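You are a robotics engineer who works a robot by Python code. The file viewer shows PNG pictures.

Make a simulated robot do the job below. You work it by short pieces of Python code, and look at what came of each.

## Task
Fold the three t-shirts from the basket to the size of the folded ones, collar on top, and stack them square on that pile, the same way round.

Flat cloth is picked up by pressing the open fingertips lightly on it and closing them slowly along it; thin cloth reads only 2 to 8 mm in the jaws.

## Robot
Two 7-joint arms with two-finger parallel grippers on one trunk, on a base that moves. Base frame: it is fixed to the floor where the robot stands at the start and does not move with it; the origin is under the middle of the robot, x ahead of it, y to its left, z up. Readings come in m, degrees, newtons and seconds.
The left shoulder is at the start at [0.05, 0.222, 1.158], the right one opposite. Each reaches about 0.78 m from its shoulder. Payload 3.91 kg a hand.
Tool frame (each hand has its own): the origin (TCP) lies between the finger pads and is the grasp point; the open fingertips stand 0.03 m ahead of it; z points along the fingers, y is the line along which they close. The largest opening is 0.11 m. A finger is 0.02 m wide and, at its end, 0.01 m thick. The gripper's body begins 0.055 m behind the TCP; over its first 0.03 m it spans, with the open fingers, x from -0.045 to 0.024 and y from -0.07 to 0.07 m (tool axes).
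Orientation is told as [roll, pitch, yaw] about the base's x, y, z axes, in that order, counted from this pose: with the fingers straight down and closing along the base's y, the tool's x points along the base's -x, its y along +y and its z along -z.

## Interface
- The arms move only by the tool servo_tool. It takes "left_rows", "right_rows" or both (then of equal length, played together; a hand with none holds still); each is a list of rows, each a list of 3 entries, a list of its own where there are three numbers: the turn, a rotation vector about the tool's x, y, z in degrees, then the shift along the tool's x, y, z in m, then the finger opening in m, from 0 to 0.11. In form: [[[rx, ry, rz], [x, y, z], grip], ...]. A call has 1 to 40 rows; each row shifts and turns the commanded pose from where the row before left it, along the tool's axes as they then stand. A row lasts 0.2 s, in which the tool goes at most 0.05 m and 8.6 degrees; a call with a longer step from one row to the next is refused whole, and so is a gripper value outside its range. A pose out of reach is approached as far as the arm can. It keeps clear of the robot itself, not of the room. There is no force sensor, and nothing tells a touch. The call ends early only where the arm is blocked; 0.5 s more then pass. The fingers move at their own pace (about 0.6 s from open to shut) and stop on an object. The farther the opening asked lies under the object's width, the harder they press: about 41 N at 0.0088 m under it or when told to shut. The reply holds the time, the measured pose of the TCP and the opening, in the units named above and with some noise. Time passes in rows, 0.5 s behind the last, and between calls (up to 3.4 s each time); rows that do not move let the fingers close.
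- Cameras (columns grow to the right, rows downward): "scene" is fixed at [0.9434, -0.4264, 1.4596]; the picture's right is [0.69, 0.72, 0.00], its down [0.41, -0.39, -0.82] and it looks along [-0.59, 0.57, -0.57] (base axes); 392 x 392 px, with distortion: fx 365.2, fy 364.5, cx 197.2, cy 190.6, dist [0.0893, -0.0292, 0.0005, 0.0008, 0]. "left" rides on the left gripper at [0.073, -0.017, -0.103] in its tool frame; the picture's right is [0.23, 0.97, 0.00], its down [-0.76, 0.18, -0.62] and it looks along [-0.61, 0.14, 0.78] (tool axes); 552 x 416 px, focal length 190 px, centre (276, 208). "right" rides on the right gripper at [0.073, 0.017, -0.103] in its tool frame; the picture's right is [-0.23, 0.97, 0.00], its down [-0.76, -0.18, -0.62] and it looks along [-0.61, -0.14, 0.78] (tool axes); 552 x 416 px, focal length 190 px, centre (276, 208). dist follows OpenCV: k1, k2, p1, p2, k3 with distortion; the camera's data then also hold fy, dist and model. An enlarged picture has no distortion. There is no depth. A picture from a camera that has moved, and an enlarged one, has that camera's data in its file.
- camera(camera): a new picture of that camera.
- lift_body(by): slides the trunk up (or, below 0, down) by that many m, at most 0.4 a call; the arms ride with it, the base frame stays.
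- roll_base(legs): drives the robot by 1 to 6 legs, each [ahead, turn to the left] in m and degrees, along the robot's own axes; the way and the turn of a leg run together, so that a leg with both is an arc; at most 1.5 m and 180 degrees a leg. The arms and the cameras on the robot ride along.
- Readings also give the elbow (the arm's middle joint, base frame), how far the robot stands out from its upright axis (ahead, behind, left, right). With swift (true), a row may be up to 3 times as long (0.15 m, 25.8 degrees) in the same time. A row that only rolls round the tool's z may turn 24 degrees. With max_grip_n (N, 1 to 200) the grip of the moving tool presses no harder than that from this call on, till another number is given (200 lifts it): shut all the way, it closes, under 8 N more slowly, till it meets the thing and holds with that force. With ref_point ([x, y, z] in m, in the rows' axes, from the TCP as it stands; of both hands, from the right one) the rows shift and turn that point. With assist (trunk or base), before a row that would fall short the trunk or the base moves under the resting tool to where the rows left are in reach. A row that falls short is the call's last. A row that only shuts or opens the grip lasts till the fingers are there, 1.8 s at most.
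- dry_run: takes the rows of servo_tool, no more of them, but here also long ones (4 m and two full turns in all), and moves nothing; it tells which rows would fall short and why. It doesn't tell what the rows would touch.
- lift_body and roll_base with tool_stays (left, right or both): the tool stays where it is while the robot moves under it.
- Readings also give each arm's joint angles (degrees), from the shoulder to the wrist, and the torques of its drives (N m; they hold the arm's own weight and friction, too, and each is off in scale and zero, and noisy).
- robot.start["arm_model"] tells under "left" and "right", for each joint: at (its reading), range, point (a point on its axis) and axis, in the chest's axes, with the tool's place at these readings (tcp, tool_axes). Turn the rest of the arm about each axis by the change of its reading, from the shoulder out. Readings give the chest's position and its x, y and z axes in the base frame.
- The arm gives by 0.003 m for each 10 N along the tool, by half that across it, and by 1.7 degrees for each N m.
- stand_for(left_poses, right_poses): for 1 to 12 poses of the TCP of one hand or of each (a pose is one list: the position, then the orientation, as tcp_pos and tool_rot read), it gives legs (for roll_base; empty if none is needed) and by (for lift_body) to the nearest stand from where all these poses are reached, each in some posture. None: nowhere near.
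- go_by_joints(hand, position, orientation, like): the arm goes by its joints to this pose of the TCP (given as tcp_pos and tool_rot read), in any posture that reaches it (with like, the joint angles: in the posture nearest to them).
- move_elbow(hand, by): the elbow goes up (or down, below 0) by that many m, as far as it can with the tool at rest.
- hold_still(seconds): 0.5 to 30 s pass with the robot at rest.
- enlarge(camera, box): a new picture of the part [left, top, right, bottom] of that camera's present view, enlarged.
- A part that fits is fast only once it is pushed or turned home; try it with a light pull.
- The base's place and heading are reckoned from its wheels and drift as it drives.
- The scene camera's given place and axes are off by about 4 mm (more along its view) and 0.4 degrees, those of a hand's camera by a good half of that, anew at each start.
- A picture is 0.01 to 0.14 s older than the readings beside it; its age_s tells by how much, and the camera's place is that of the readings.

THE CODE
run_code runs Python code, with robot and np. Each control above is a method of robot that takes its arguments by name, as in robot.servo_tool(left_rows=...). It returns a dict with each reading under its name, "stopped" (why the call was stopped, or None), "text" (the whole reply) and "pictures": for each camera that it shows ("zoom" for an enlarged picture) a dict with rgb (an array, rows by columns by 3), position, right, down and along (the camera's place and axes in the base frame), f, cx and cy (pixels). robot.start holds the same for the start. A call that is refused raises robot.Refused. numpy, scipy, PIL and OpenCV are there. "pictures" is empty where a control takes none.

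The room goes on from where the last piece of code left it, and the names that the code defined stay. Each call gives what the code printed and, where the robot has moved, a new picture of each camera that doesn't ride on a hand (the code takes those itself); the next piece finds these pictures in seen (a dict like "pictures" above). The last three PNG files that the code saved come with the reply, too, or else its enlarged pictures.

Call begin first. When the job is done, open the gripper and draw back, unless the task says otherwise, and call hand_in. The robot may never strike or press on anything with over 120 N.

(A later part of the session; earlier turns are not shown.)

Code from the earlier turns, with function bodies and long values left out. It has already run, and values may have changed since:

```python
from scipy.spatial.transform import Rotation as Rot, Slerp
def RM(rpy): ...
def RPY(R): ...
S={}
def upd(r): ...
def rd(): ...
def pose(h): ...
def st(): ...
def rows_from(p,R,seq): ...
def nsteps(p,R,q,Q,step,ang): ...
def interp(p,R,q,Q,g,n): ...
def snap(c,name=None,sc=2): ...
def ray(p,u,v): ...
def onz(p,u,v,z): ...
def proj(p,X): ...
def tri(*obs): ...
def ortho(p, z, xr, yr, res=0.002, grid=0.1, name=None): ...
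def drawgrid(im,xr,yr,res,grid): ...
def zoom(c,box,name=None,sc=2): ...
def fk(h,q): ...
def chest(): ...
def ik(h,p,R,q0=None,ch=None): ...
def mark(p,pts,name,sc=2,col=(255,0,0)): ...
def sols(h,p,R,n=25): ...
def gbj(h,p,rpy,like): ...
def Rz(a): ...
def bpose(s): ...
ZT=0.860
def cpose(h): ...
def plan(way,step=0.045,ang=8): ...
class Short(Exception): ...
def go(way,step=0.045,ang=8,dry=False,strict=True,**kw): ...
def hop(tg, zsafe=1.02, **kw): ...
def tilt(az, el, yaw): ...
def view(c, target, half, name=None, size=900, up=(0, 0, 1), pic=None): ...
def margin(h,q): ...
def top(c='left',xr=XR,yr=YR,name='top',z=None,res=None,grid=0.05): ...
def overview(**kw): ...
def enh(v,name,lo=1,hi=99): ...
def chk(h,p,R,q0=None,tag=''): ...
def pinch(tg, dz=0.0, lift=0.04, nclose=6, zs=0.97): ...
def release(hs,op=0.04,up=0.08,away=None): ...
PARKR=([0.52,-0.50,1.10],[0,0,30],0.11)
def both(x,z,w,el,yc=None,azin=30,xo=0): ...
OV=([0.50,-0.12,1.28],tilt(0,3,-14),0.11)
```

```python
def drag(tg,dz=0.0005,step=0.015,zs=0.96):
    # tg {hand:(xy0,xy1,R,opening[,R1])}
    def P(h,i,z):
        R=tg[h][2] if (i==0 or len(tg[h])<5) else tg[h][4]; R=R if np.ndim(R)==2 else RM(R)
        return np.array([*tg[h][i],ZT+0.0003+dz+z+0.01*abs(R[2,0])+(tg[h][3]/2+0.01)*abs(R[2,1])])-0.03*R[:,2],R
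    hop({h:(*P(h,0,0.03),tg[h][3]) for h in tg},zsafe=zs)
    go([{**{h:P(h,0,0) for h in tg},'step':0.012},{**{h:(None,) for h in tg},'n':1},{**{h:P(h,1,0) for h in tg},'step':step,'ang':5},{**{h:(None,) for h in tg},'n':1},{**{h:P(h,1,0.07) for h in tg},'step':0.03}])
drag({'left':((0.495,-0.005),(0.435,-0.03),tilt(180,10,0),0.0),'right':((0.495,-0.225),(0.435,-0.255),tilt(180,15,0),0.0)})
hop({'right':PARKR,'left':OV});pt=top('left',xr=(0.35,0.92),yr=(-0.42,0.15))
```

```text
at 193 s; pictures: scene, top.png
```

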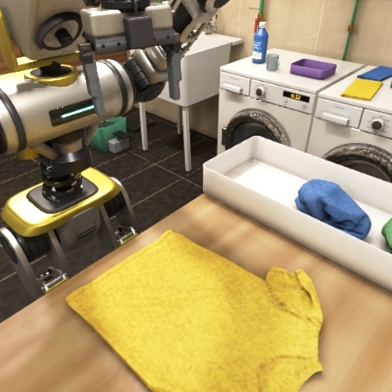

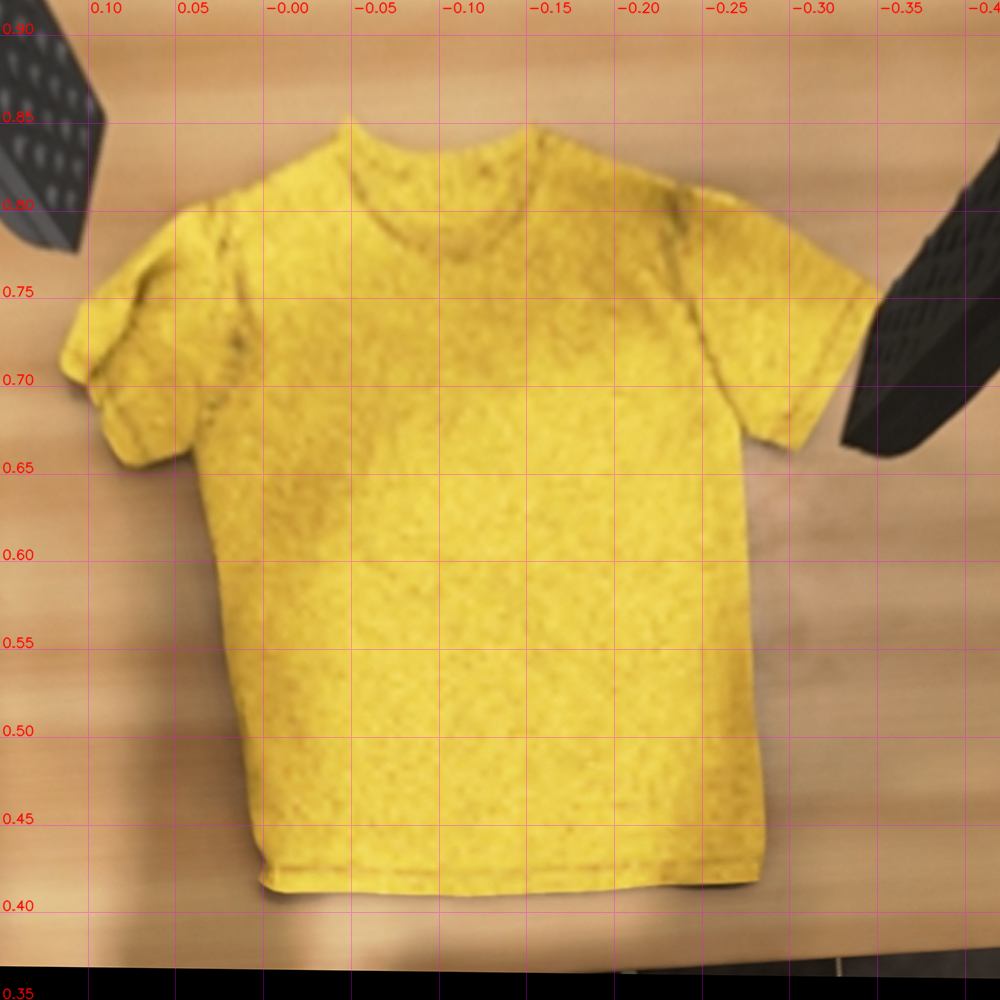

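```python
def U(a): return np.array([np.cos(np.radians(a)),np.sin(np.radians(a)),0.])
def tipP(xy,R,z,op=0.0):
    # TCP such that the lowest fingertip corner is z above the table and the tip centre is over xy
    return np.array([xy[0],xy[1],ZT+0.0003+z+0.01*abs(R[2,0])+(op/2+0.01)*abs(R[2,1])])-0.03*R[:,2]
def epinch(tg,lift=0.012,zs=0.96,op=0.04):
    # tg {hand:(edge xy, inward azimuth, R, bite, dz)}; the inner finger stays put
    A={};B={}
    for h,(e,az,R,bite,dz) in tg.items():
        e=np.array([e[0],e[1],0.]); B[h]=e+U(az)*(bite-0.002); A[h]=e+U(az)*(bite-op/2)
    hop({h:(tipP(A[h],t[2],t[4]+0.035),t[2],op) for h,t in tg.items()},zsafe=zs)
    go([{**{h:(tipP(A[h],t[2],t[4]),) for h,t in tg.items()},'step':0.012},{**{h:(None,) for h in tg},'n':1},
        {**{h:(tipP(B[h],t[2],t[4]),None,0.0) for h,t in tg.items()},'n':6,'slowgrip':1},{**{h:(None,) for h in tg},'n':2}]+
        ([{**{h:(tipP(B[h],t[2],t[4]+lift),) for h,t in tg.items()},'step':0.01}] if lift else []))
    print({h:S[h+'_grip_width'] for h in tg}); return B
go({'left':([0.47,-0.12,1.05],[0,0,0],0.04)})
B=epinch({'right':((0.722,-0.336),62,tilt(-28,12,-28),0.024,0.0),'left':((0.437,-0.285),93,tilt(0,0,3),0.022,0.0)})
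st();view('scene',[0.55,-0.25,0.88],0.2,'a');zoom('left',[176,100,376,250],'left');zoom('right',[176,100,376,250],'right');
```

```text
{'right': 0.002, 'left': 0.0017}
t 200.3 base [0.1609, -0.1226, 3.5] chest [0.1626, -0.1196, 1.168] stopped None
  left [0.4362, -0.2669, 0.9017] [-0.2, -0.1, 3.1] 0.0017 J [92.5, -19.0, -106.0, 89.1, 92.4, -73.2, 107.0] elb [0.4795, 0.0073, 1.1738]
  right [0.7247, -0.3106, 0.9055] [-0.1, -12.3, -28.0] 0.002 J [73.2, 37.0, -78.3, 80.7, 64.8, -86.0, 74.4] elb [0.4762, -0.4876, 1.099]
at 200 s; pictures: scene, a.png, left.png, right.png
```

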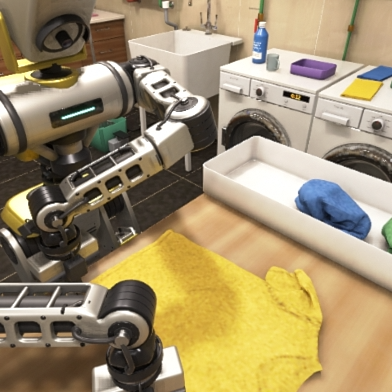

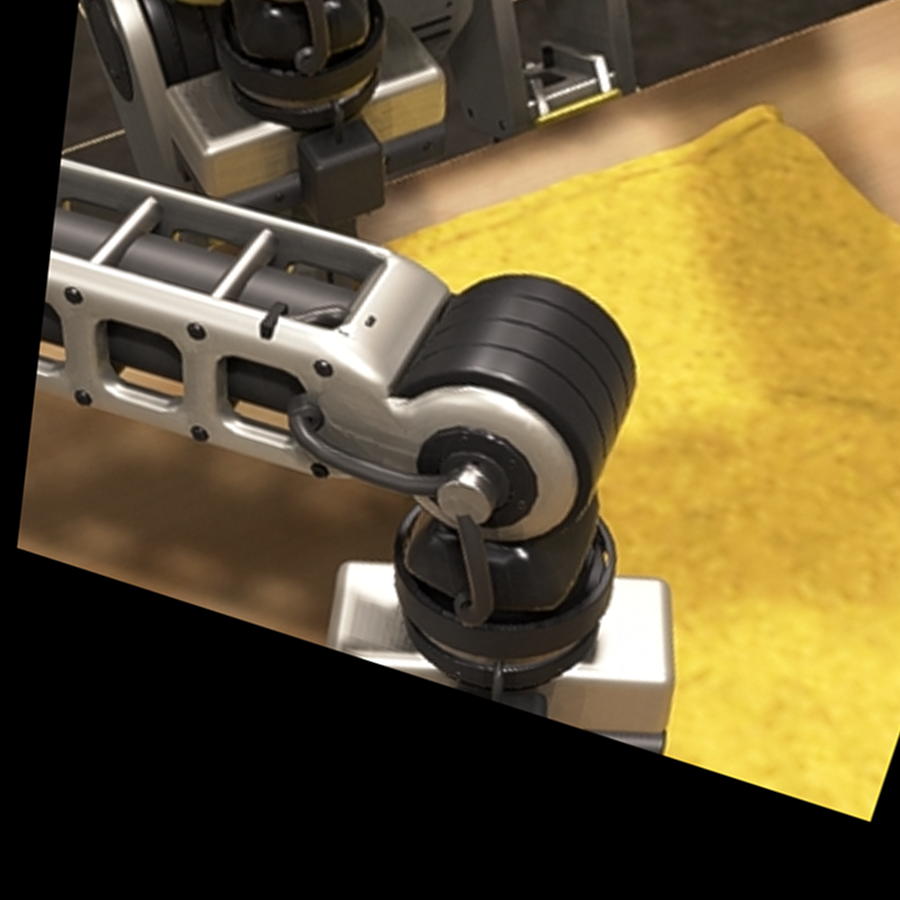

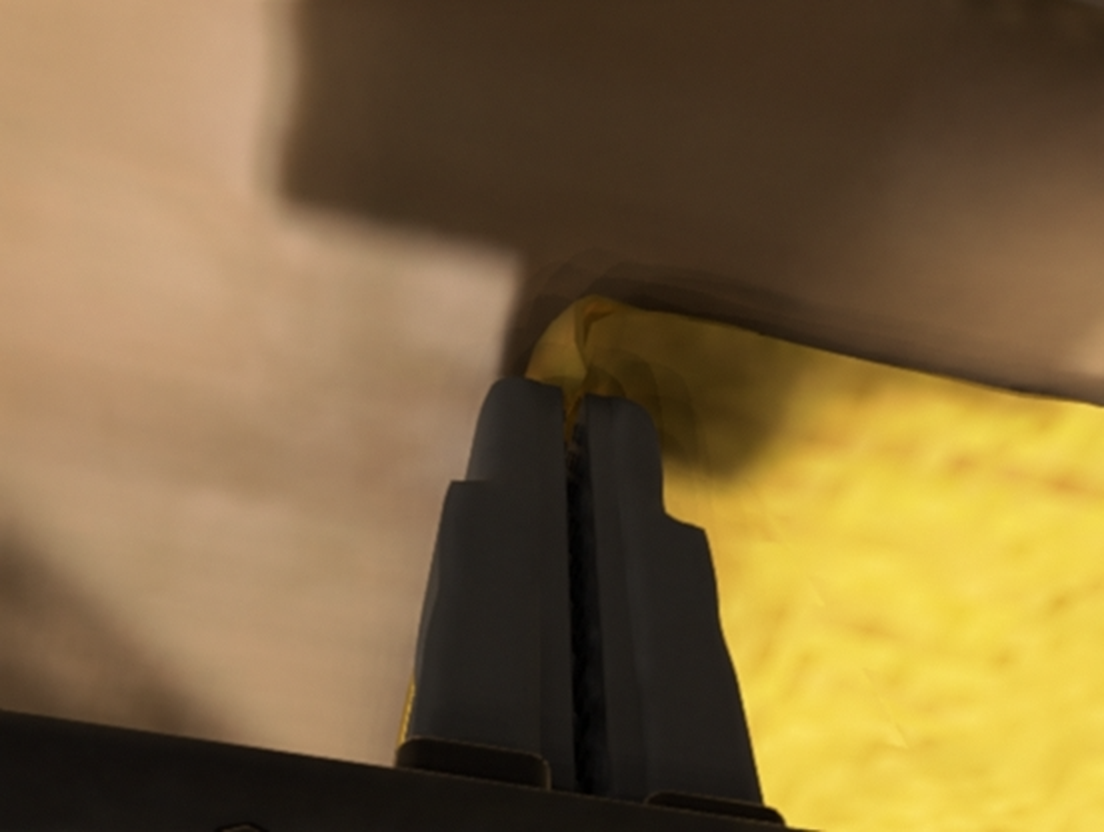

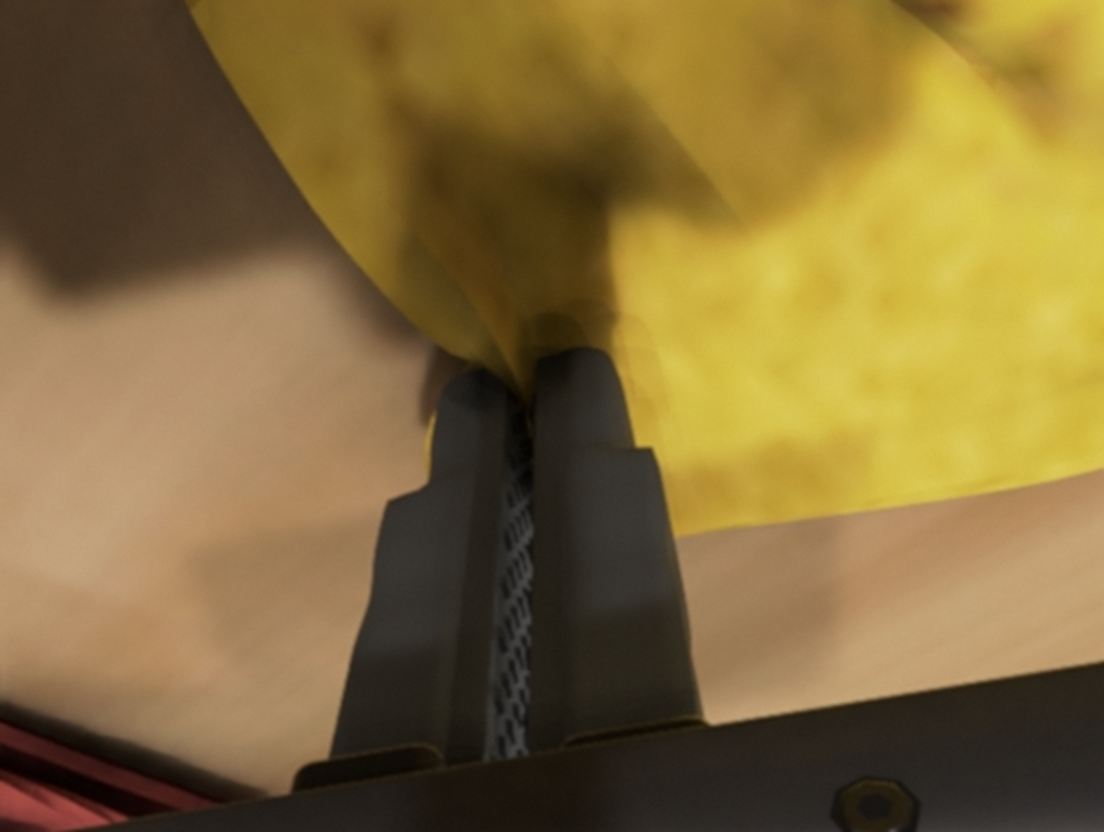

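```python
def slerpR(R1,R2,s): return R1@Rot.from_rotvec(Rot.from_matrix(R1.T@R2).as_rotvec()*s).as_matrix()
def foldway(B,line,Rend,n=14,hk=0.8,zend=0.014,loss=0.004,z0=0.012):
    p0,az=line; p0=np.array([p0[0],p0[1],0.]); t=U(az); way=[]
    for i in range(1,n+1):
        s=i/n; ph=np.pi*s; w={}
        for h,b in B.items():
            f=p0+t*((b-p0)@t); o=b-f; r=np.linalg.norm(o); o=o/r
            ze=zend[h] if isinstance(zend,dict) else zend
            xy=f+o*((r-loss*s)*np.cos(ph)); z=max(hk*r*np.sin(ph),0)*1.0; zb=z0+(ze-z0)*s
            z=np.hypot(z,zb)
            R=slerpR(cpose(h)[1],Rend[h],s); w[h]=(tipP(xy,R,z),R)
        way.append(w)
    return way
w=foldway(B,((0.42,-0.228),5.4),{'left':tilt(-85,30,5),'right':tilt(10,20,39)})
go(w,dry=True); go(w); st()
view('scene',[0.58,-0.18,0.88],0.25,'a');zoom('left',[126,50,426,275],'left');zoom('right',[126,50,426,275],'right');
```

```text
every row is in reach (rows 14)
t 203.7 base [0.1609, -0.1226, 3.5] chest [0.1633, -0.1198, 1.1736] stopped None
  left [0.4274, -0.1793, 0.9052] [-30.3, -0.2, 5.1] 0.0011 J [86.6, 16.0, -110.0, 124.8, 59.4, -47.7, 120.6] elb [0.4841, 0.1845, 1.1513]
  right [0.6997, -0.0872, 0.909] [-9.6, -17.4, 40.7] 0.002 J [76.1, 11.6, -86.5, 77.6, 59.4, -77.6, 32.4] elb [0.5134, -0.3618, 1.1045]
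at 204 s; pictures: scene, a.png, left.png, right.png
```

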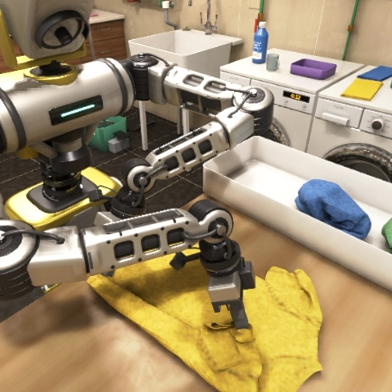

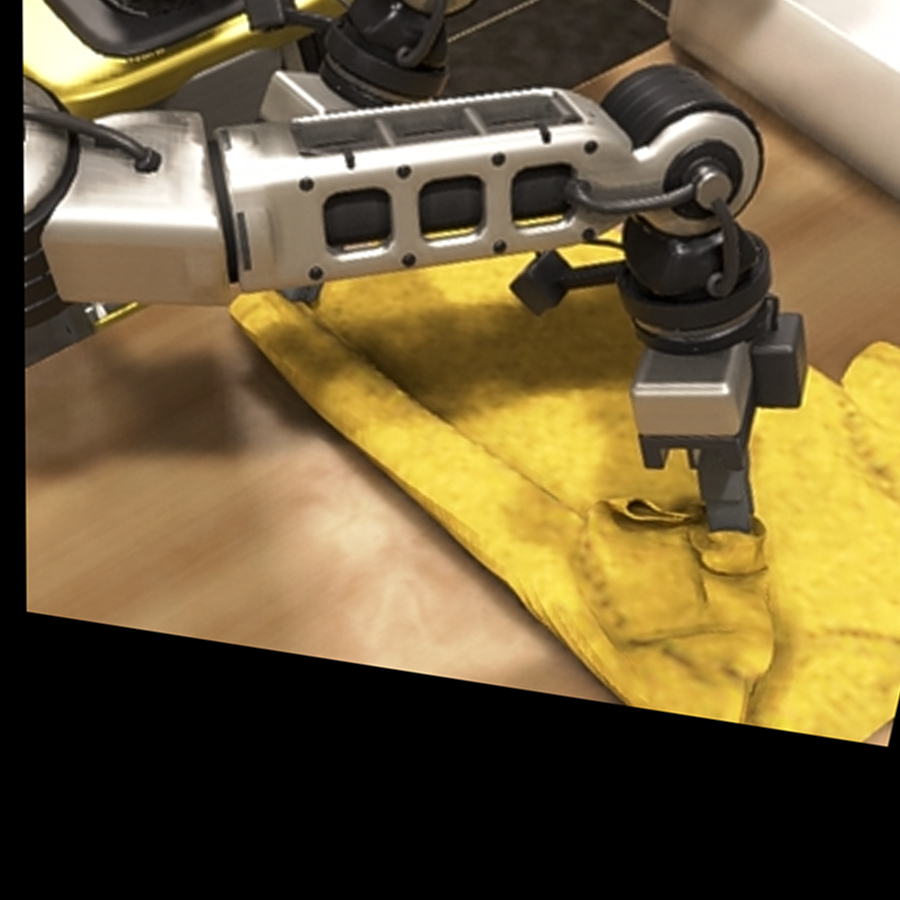

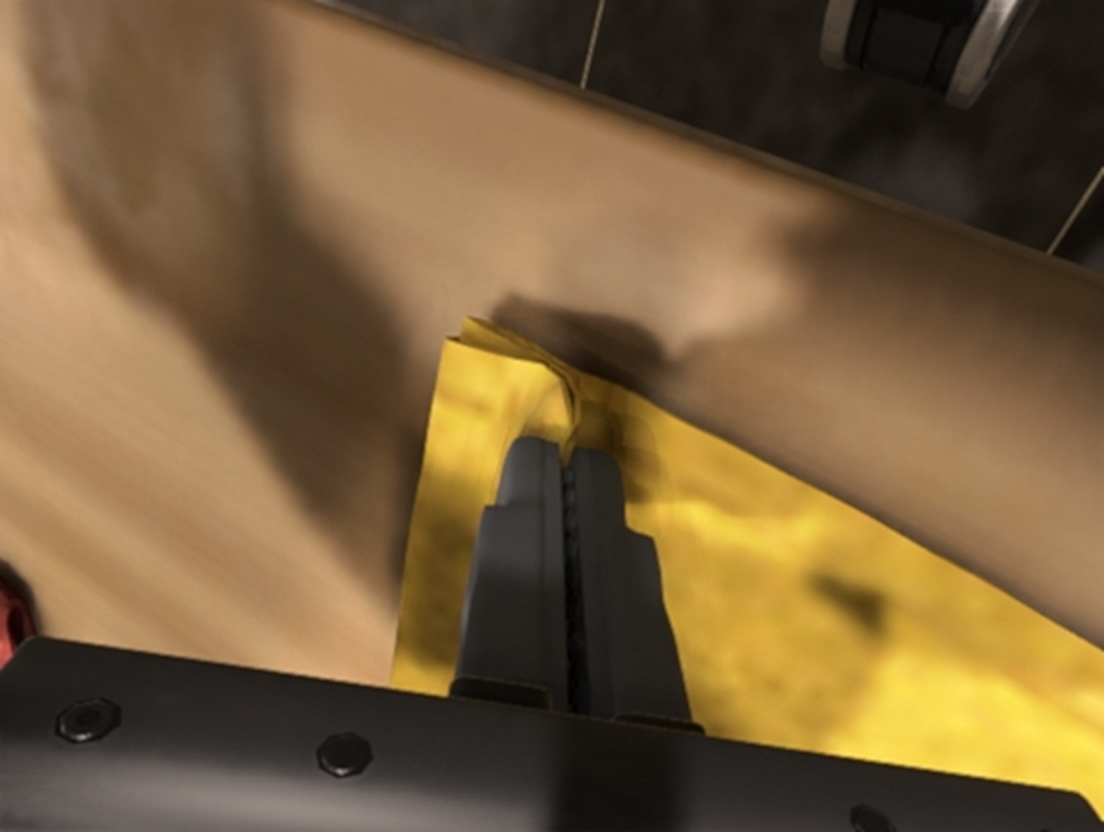

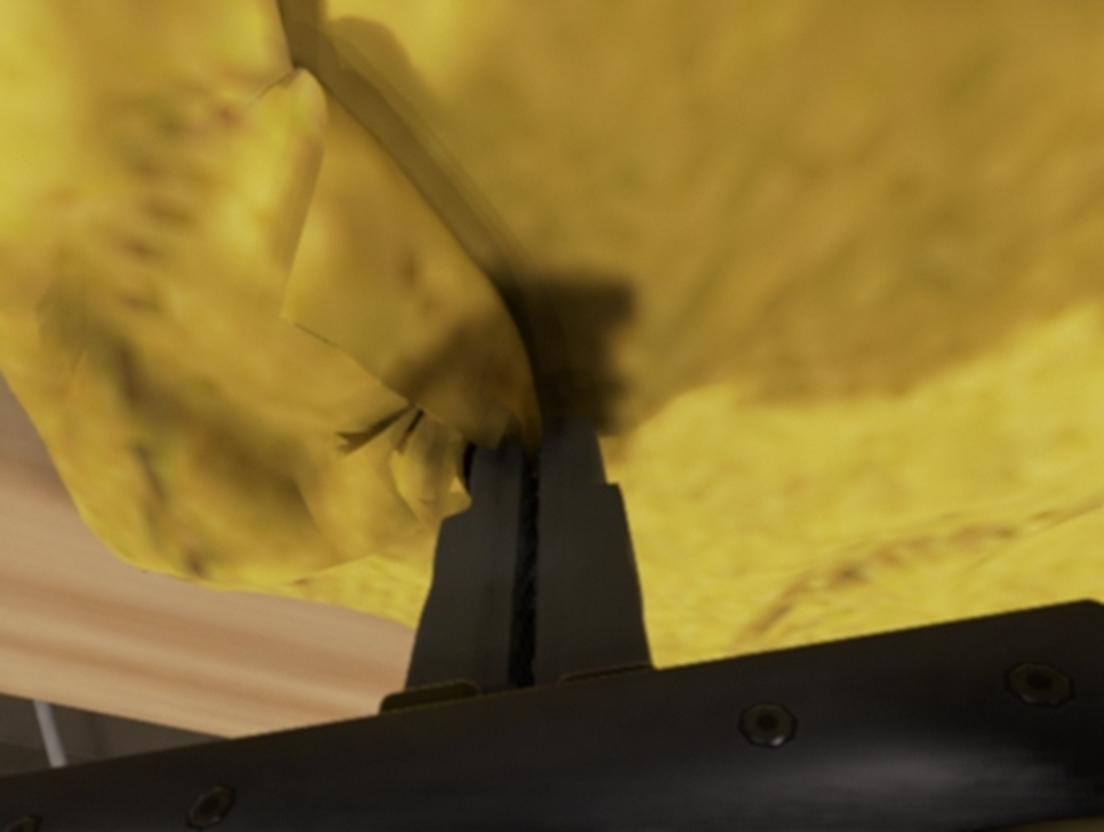

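```python
def letgo(d,op=0.02,sweep=0.025,up=0.08):
    hs=list(d)
    go([{**{h:(cpose(h)[0]+U(d[h])*op/2+[0,0,op/2*abs(cpose(h)[1][2,1])],None,op) for h in hs},'n':3},
        {**{h:(cpose(h)[0]+U(d[h])*(op/2+sweep)+[0,0,0.002+op/2*abs(cpose(h)[1][2,1])],) for h in hs},'step':0.01},
        {**{h:(cpose(h)[0]+U(d[h])*(op/2+sweep+0.01)+[0,0,up],) for h in hs},'step':0.03}])
letgo({'left':95,'right':115})
def look(**kw):
    hop({'right':PARKR},zsafe=1.0) if pose('right')[0][1]>-0.45 else None
    hop({'left':OV},zsafe=1.0); return top('left',**{**dict(xr=(0.35,0.92),yr=(-0.42,0.15)),**kw})
hop({'left':([0.5,-0.02,1.08],[0,0,0],0.11),'right':([0.6,-0.35,1.05],[0,0,30],0.11)})
pt=look()
```

```text
at 211 s; pictures: scene, top.png
```

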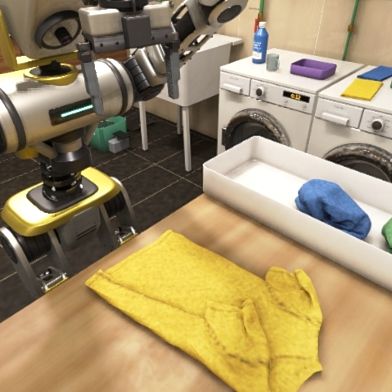

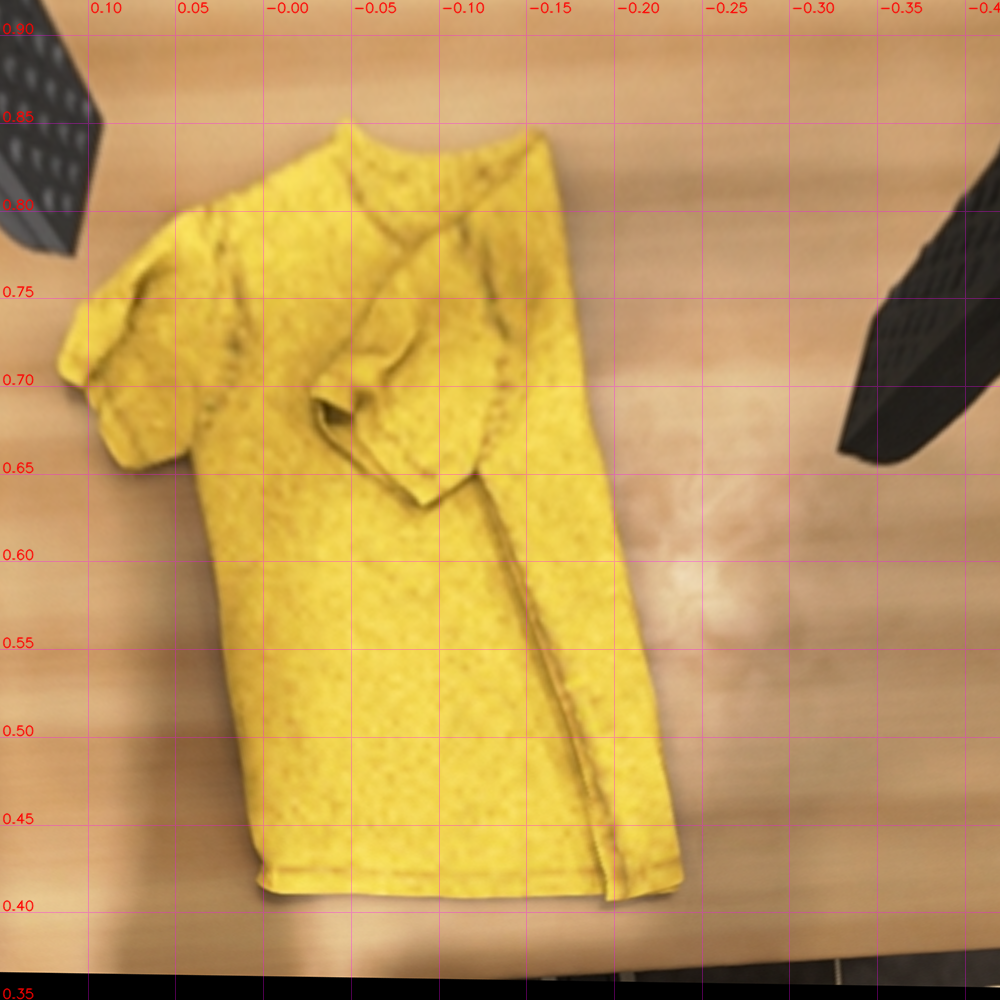

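```python
hop({'left':([0.47,-0.12,1.05],[0,0,0],0.04)})
B=epinch({'right':((0.793,-0.100),217,tilt(-20,22,127),0.022,0.0055),'left':((0.432,-0.188),-80,tilt(0,0,10),0.02,0.0055)},lift=0.015)
view('scene',[0.76,-0.12,0.88],0.12,'a');zoom('left',[176,100,376,250],'left');zoom('right',[126,50,426,275],'right');
```

```text
{'right': 0.0018, 'left': 0.002}
at 219 s; pictures: scene, a.png, left.png, right.png
```

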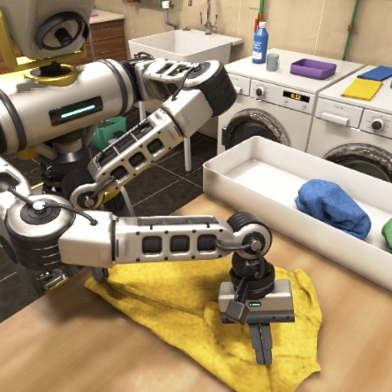

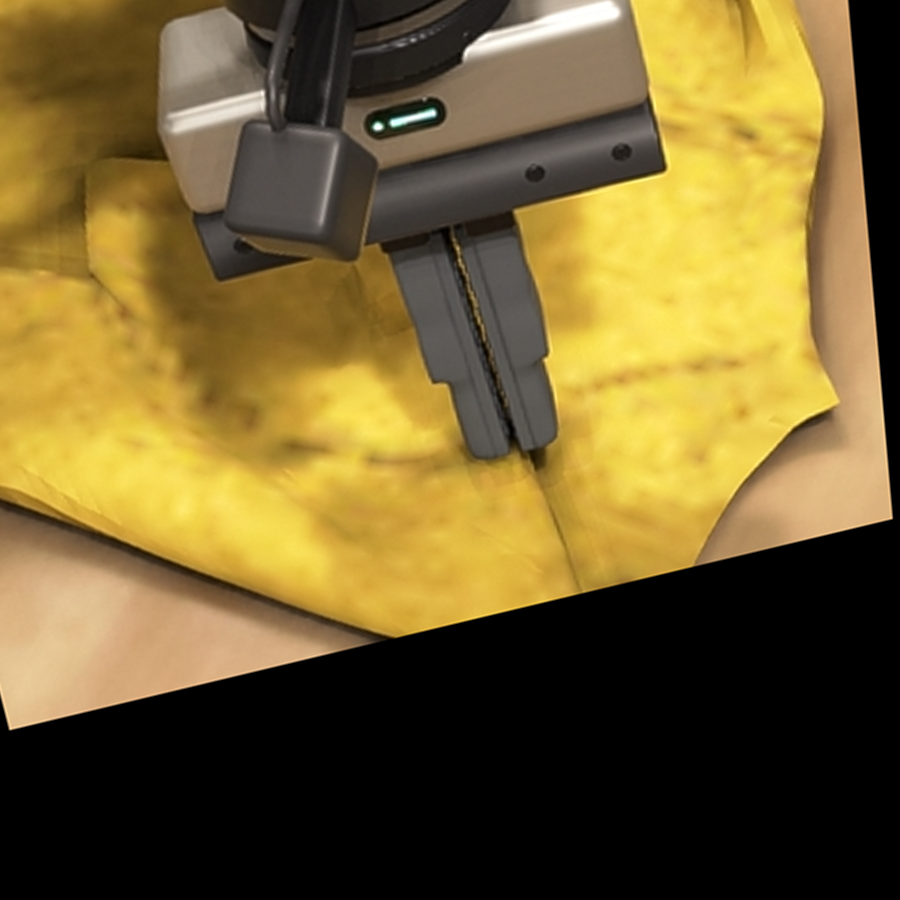

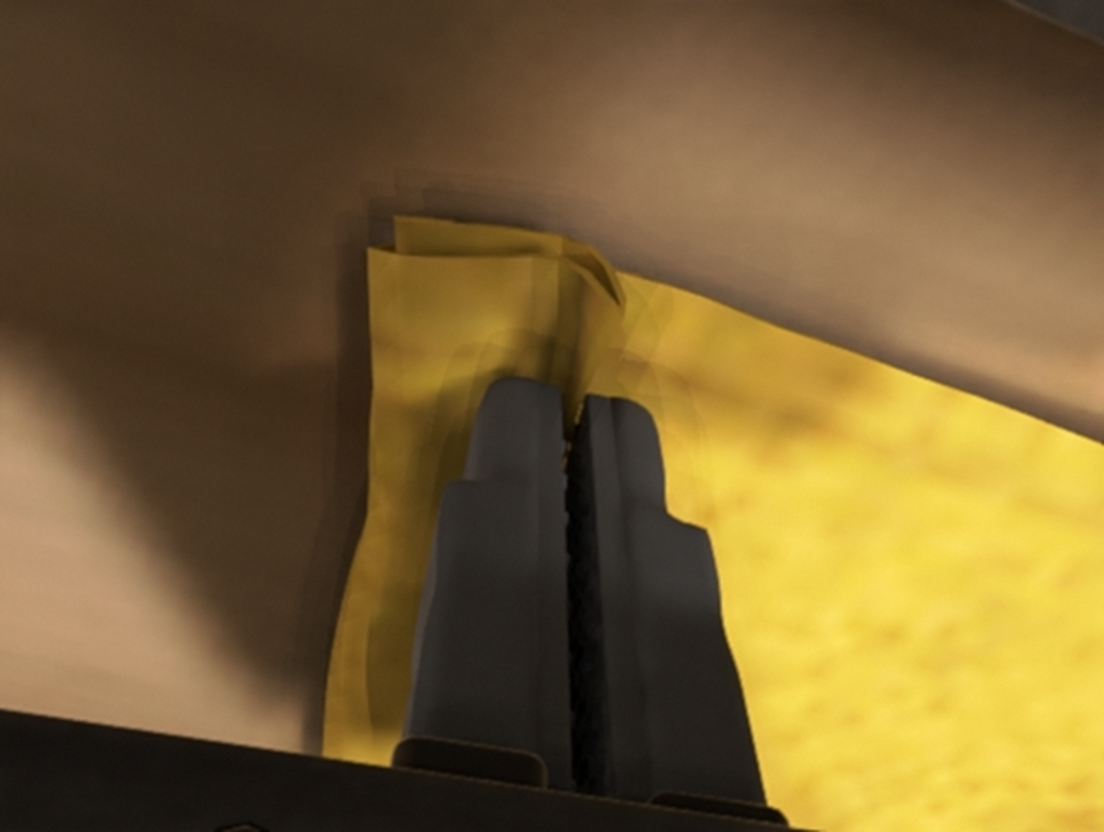

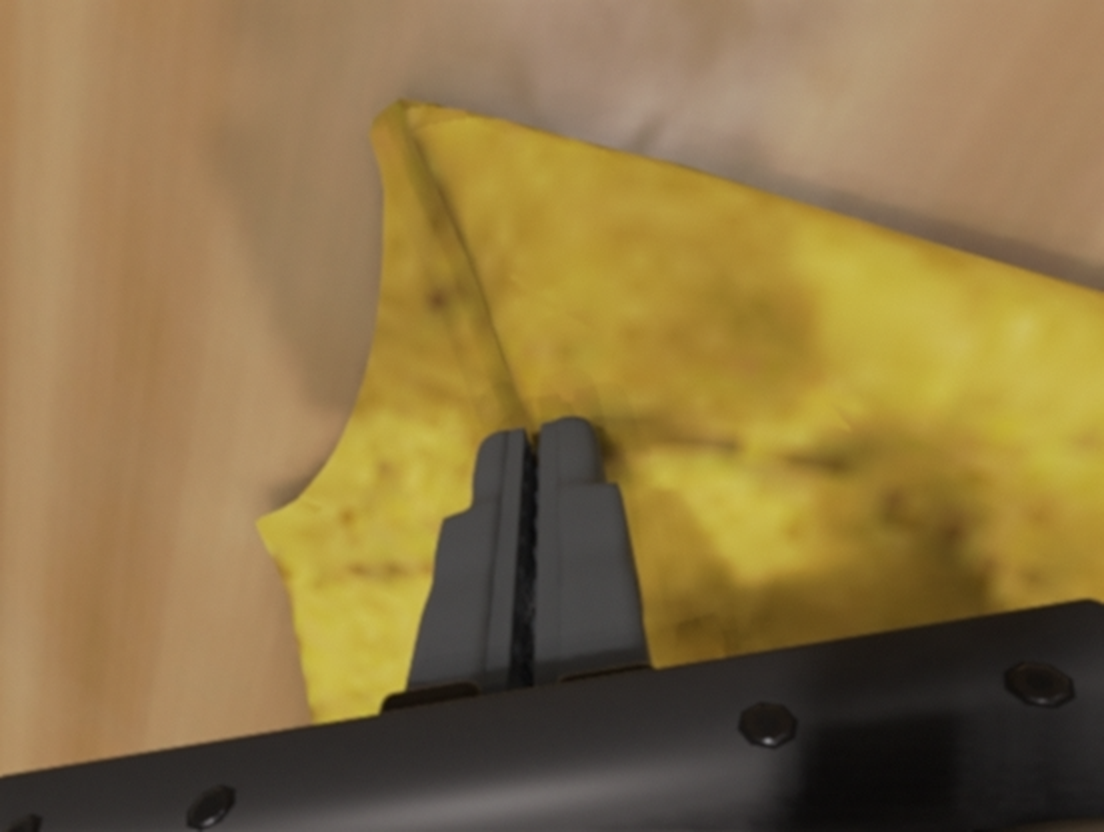

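```python
RR=tilt(-20,22,120); RL=tilt(-85,15,8)
def T(xy,R,z,g=None): return (tipP(xy,R,z),R,g)
go([{'right':T((0.787,-0.15),RR,0.045),'left':T((0.436,-0.205),RL,0.025)},{'right':T((0.79,-0.195),RR,0.045),'left':T((0.436,-0.198),RL,0.025)},{'right':T((0.788,-0.17),RR,0.03),'left':T((0.436,-0.19),RL,0.02)},{'right':T((0.787,-0.157),RR,0.012),'left':T((0.436,-0.182),RL,0.012)}],step=0.015)
letgo({'left':95,'right':40},sweep=0.003)
hop({'left':([0.5,-0.02,1.08],[0,0,0],0.11),'right':([0.6,-0.35,1.05],[0,0,30],0.11)})
pt=look()
```

```text
at 230 s; pictures: scene, top.png
```

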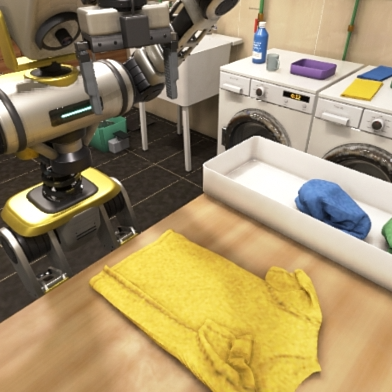

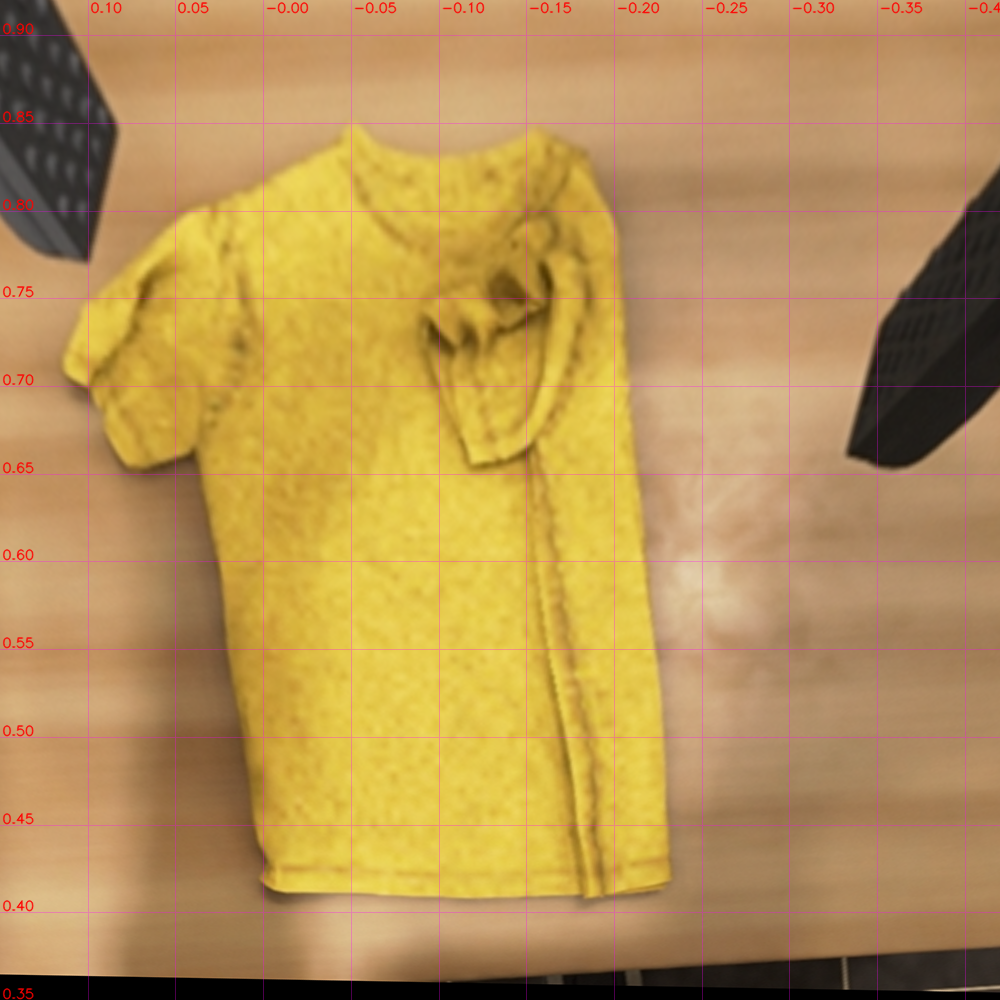

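```python
va=view('scene',[0.73,-0.12,0.875],0.09,'a');vc=view('left',[0.73,-0.12,0.875],0.09,'c',up=(1,0,0));vb=view('scene',[0.73,0.05,0.875],0.09,'b')
```

```text
at 230 s; pictures: a.png, c.png, b.png
```

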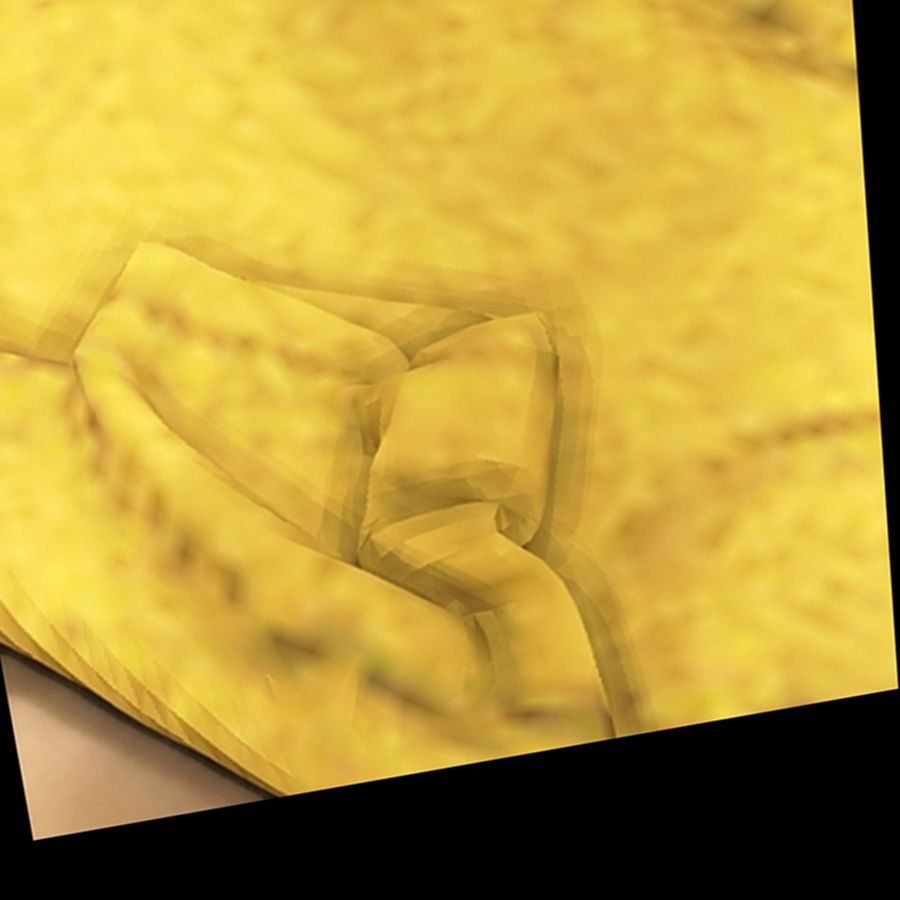

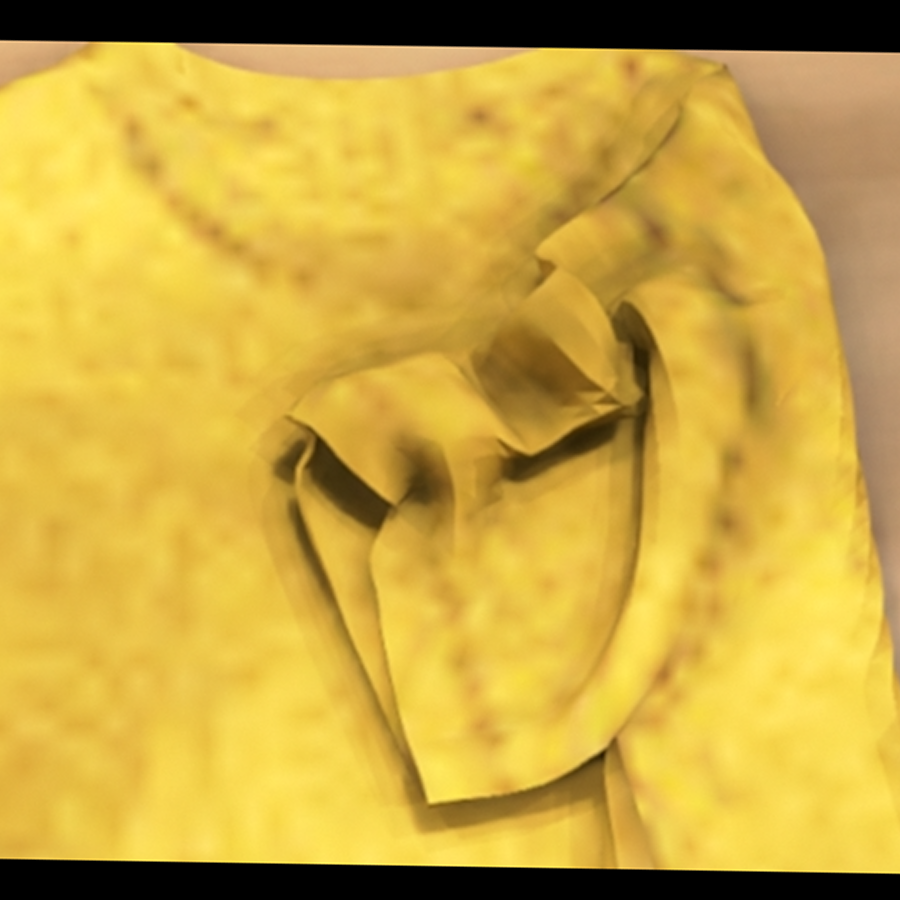

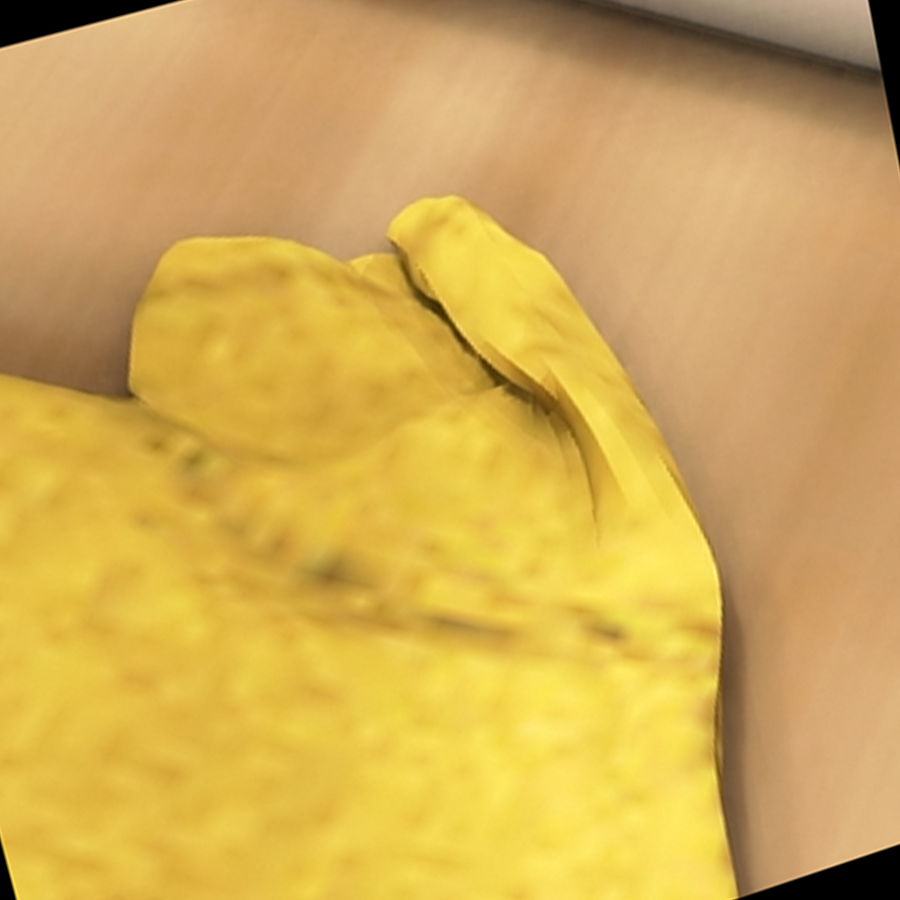

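```python
print(tri((va,540,315),(vc,290,415)))
RL=tilt(-20,15,-100)
pinch({'left':(0.733,-0.102,RL,0.042,0.006)},lift=0.015)
go([{'left':T((0.728,-0.08),RL,0.025)},{'left':T((0.722,-0.062),RL,0.012)}],step=0.01)
go([{'left':(None,None,0.025),'n':3},{'left':T((0.718,-0.05),RL,0.09),'step':0.02}])
pt=look()
```

```text
(array([ 0.7306, -0.09  ,  0.8868]), [2.6, 2.6])
{'left': (0.0023, [0.7256, -0.0966, 0.9126])}
at 244 s; pictures: scene, top.png
```

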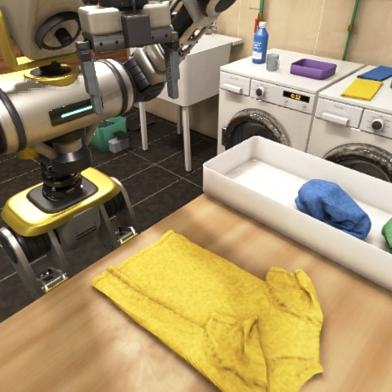

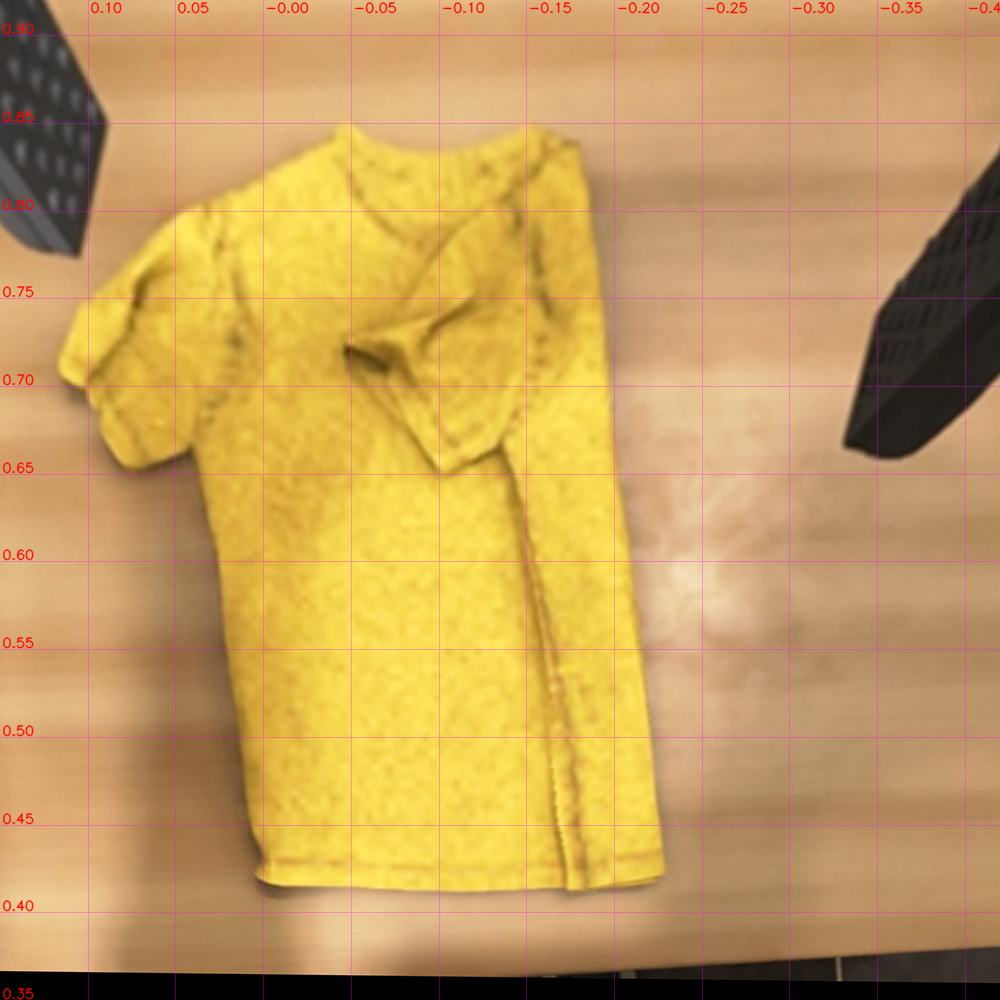

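```python
def foldway(B,line,Rend,n=14,hk=0.8,zend=0.014,loss=0.004,z0=0.012):
    p0,az=line; p0=np.array([p0[0],p0[1],0.]); t=U(az); way=[]
    gv=lambda a,h:a[h] if isinstance(a,dict) else a
    for i in range(1,n+1):
        s=i/n; ph=np.pi*s; w={}
        for h,b in B.items():
            f=p0+t*((b-p0)@t); o=b-f; r=np.linalg.norm(o); o=o/r
            xy=f+o*((r-gv(loss,h)*s)*np.cos(ph)); z=max(gv(hk,h)*r*np.sin(ph),0); zb=z0+(gv(zend,h)-z0)*s
            z=np.hypot(z,zb)
            R=slerpR(cpose(h)[1],Rend[h],s); w[h]=(tipP(xy,R,z),R)
        way.append(w)
    return way
hop({'left':([0.68,0.08,1.05],tilt(-40,10,-40),0.04)})
hop({'right':([0.58,-0.3,1.03],[0,0,10],0.04)});hop({'right':([0.47,-0.1,1.03],[0,0,5],0.04)})
B=epinch({'left':((0.750,0.100),230,tilt(-40,10,-40),0.026,0.0),'right':((0.439,0.006),-85,tilt(0,0,5),0.022,0.0)})
zoom('left',[126,50,426,275],'left');zoom('right',[176,100,376,250],'right');
w=foldway(B,((0.42,-0.048),5.9),{'right':tilt(95,30,5),'left':tilt(-10,22,45)},loss={'left':0.010,'right':-0.014},zend={'left':0.022,'right':0.013})
go(w,dry=True); print(B)
```

```text
{'left': 0.0022, 'right': 0.0025}
every row is in reach (rows 14)
{'left': array([0.7346, 0.0816, 0.    ]), 'right': array([ 0.4407, -0.0139,  0.    ])}
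at 254 s; pictures: scene, left.png, right.png
```

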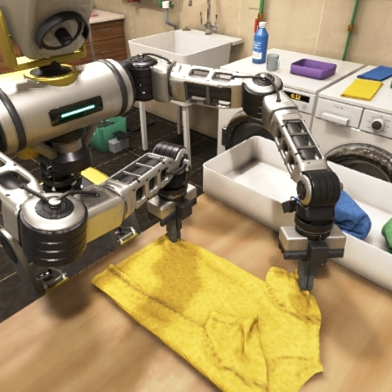

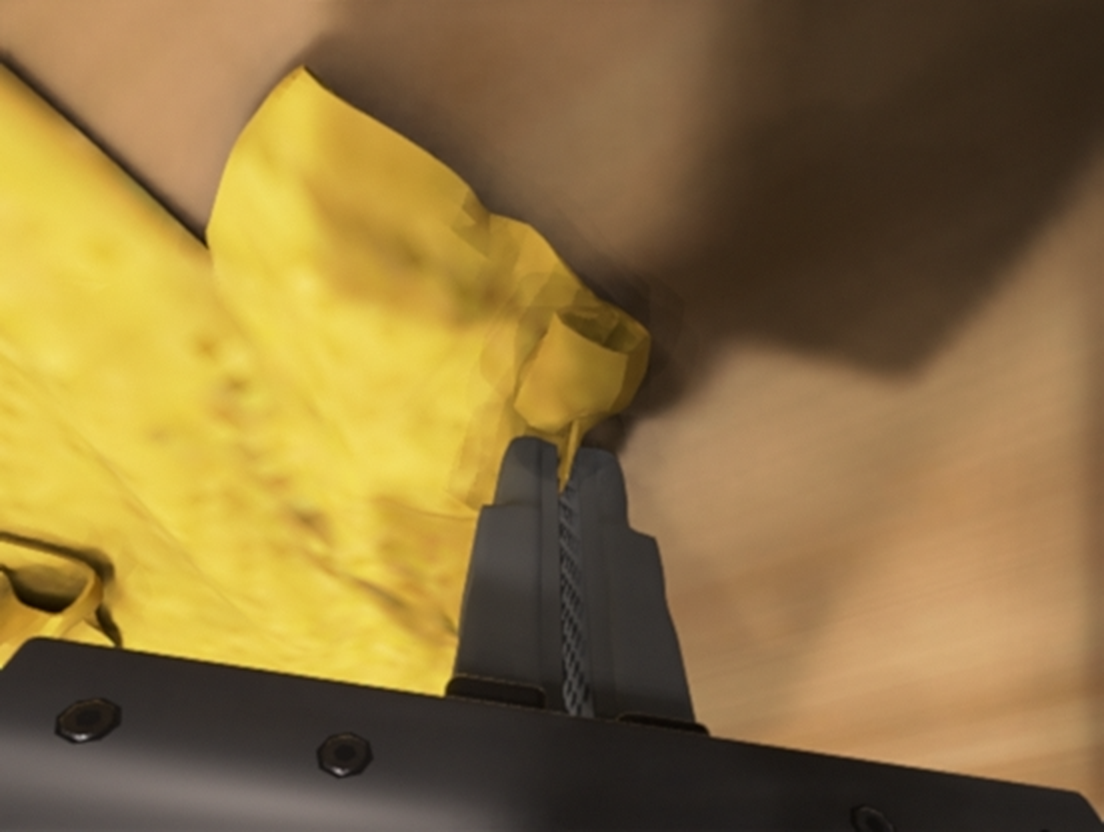

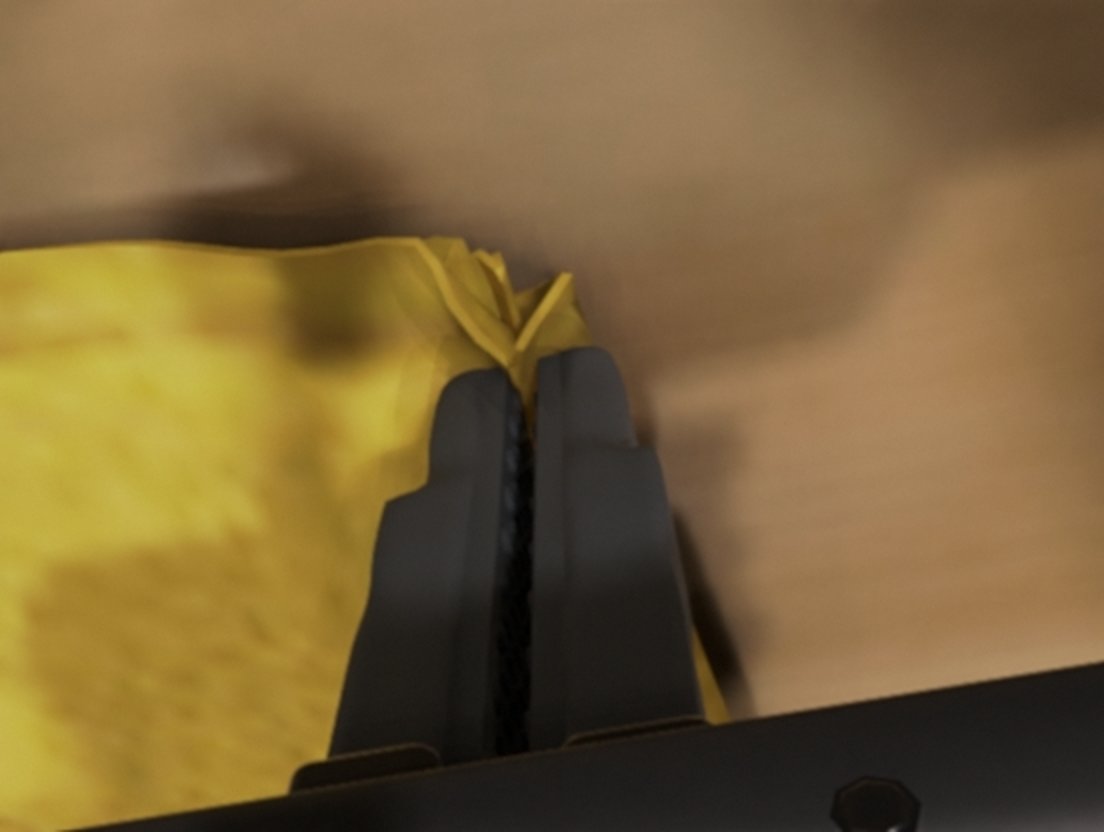

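```python
go(w); ps=top('scene',xr=(0.35,0.92),yr=(-0.42,0.15),name='tops');zoom('left',[76,20,476,290],'left');
```

```text
at 257 s; pictures: scene, tops.png, left.png
```

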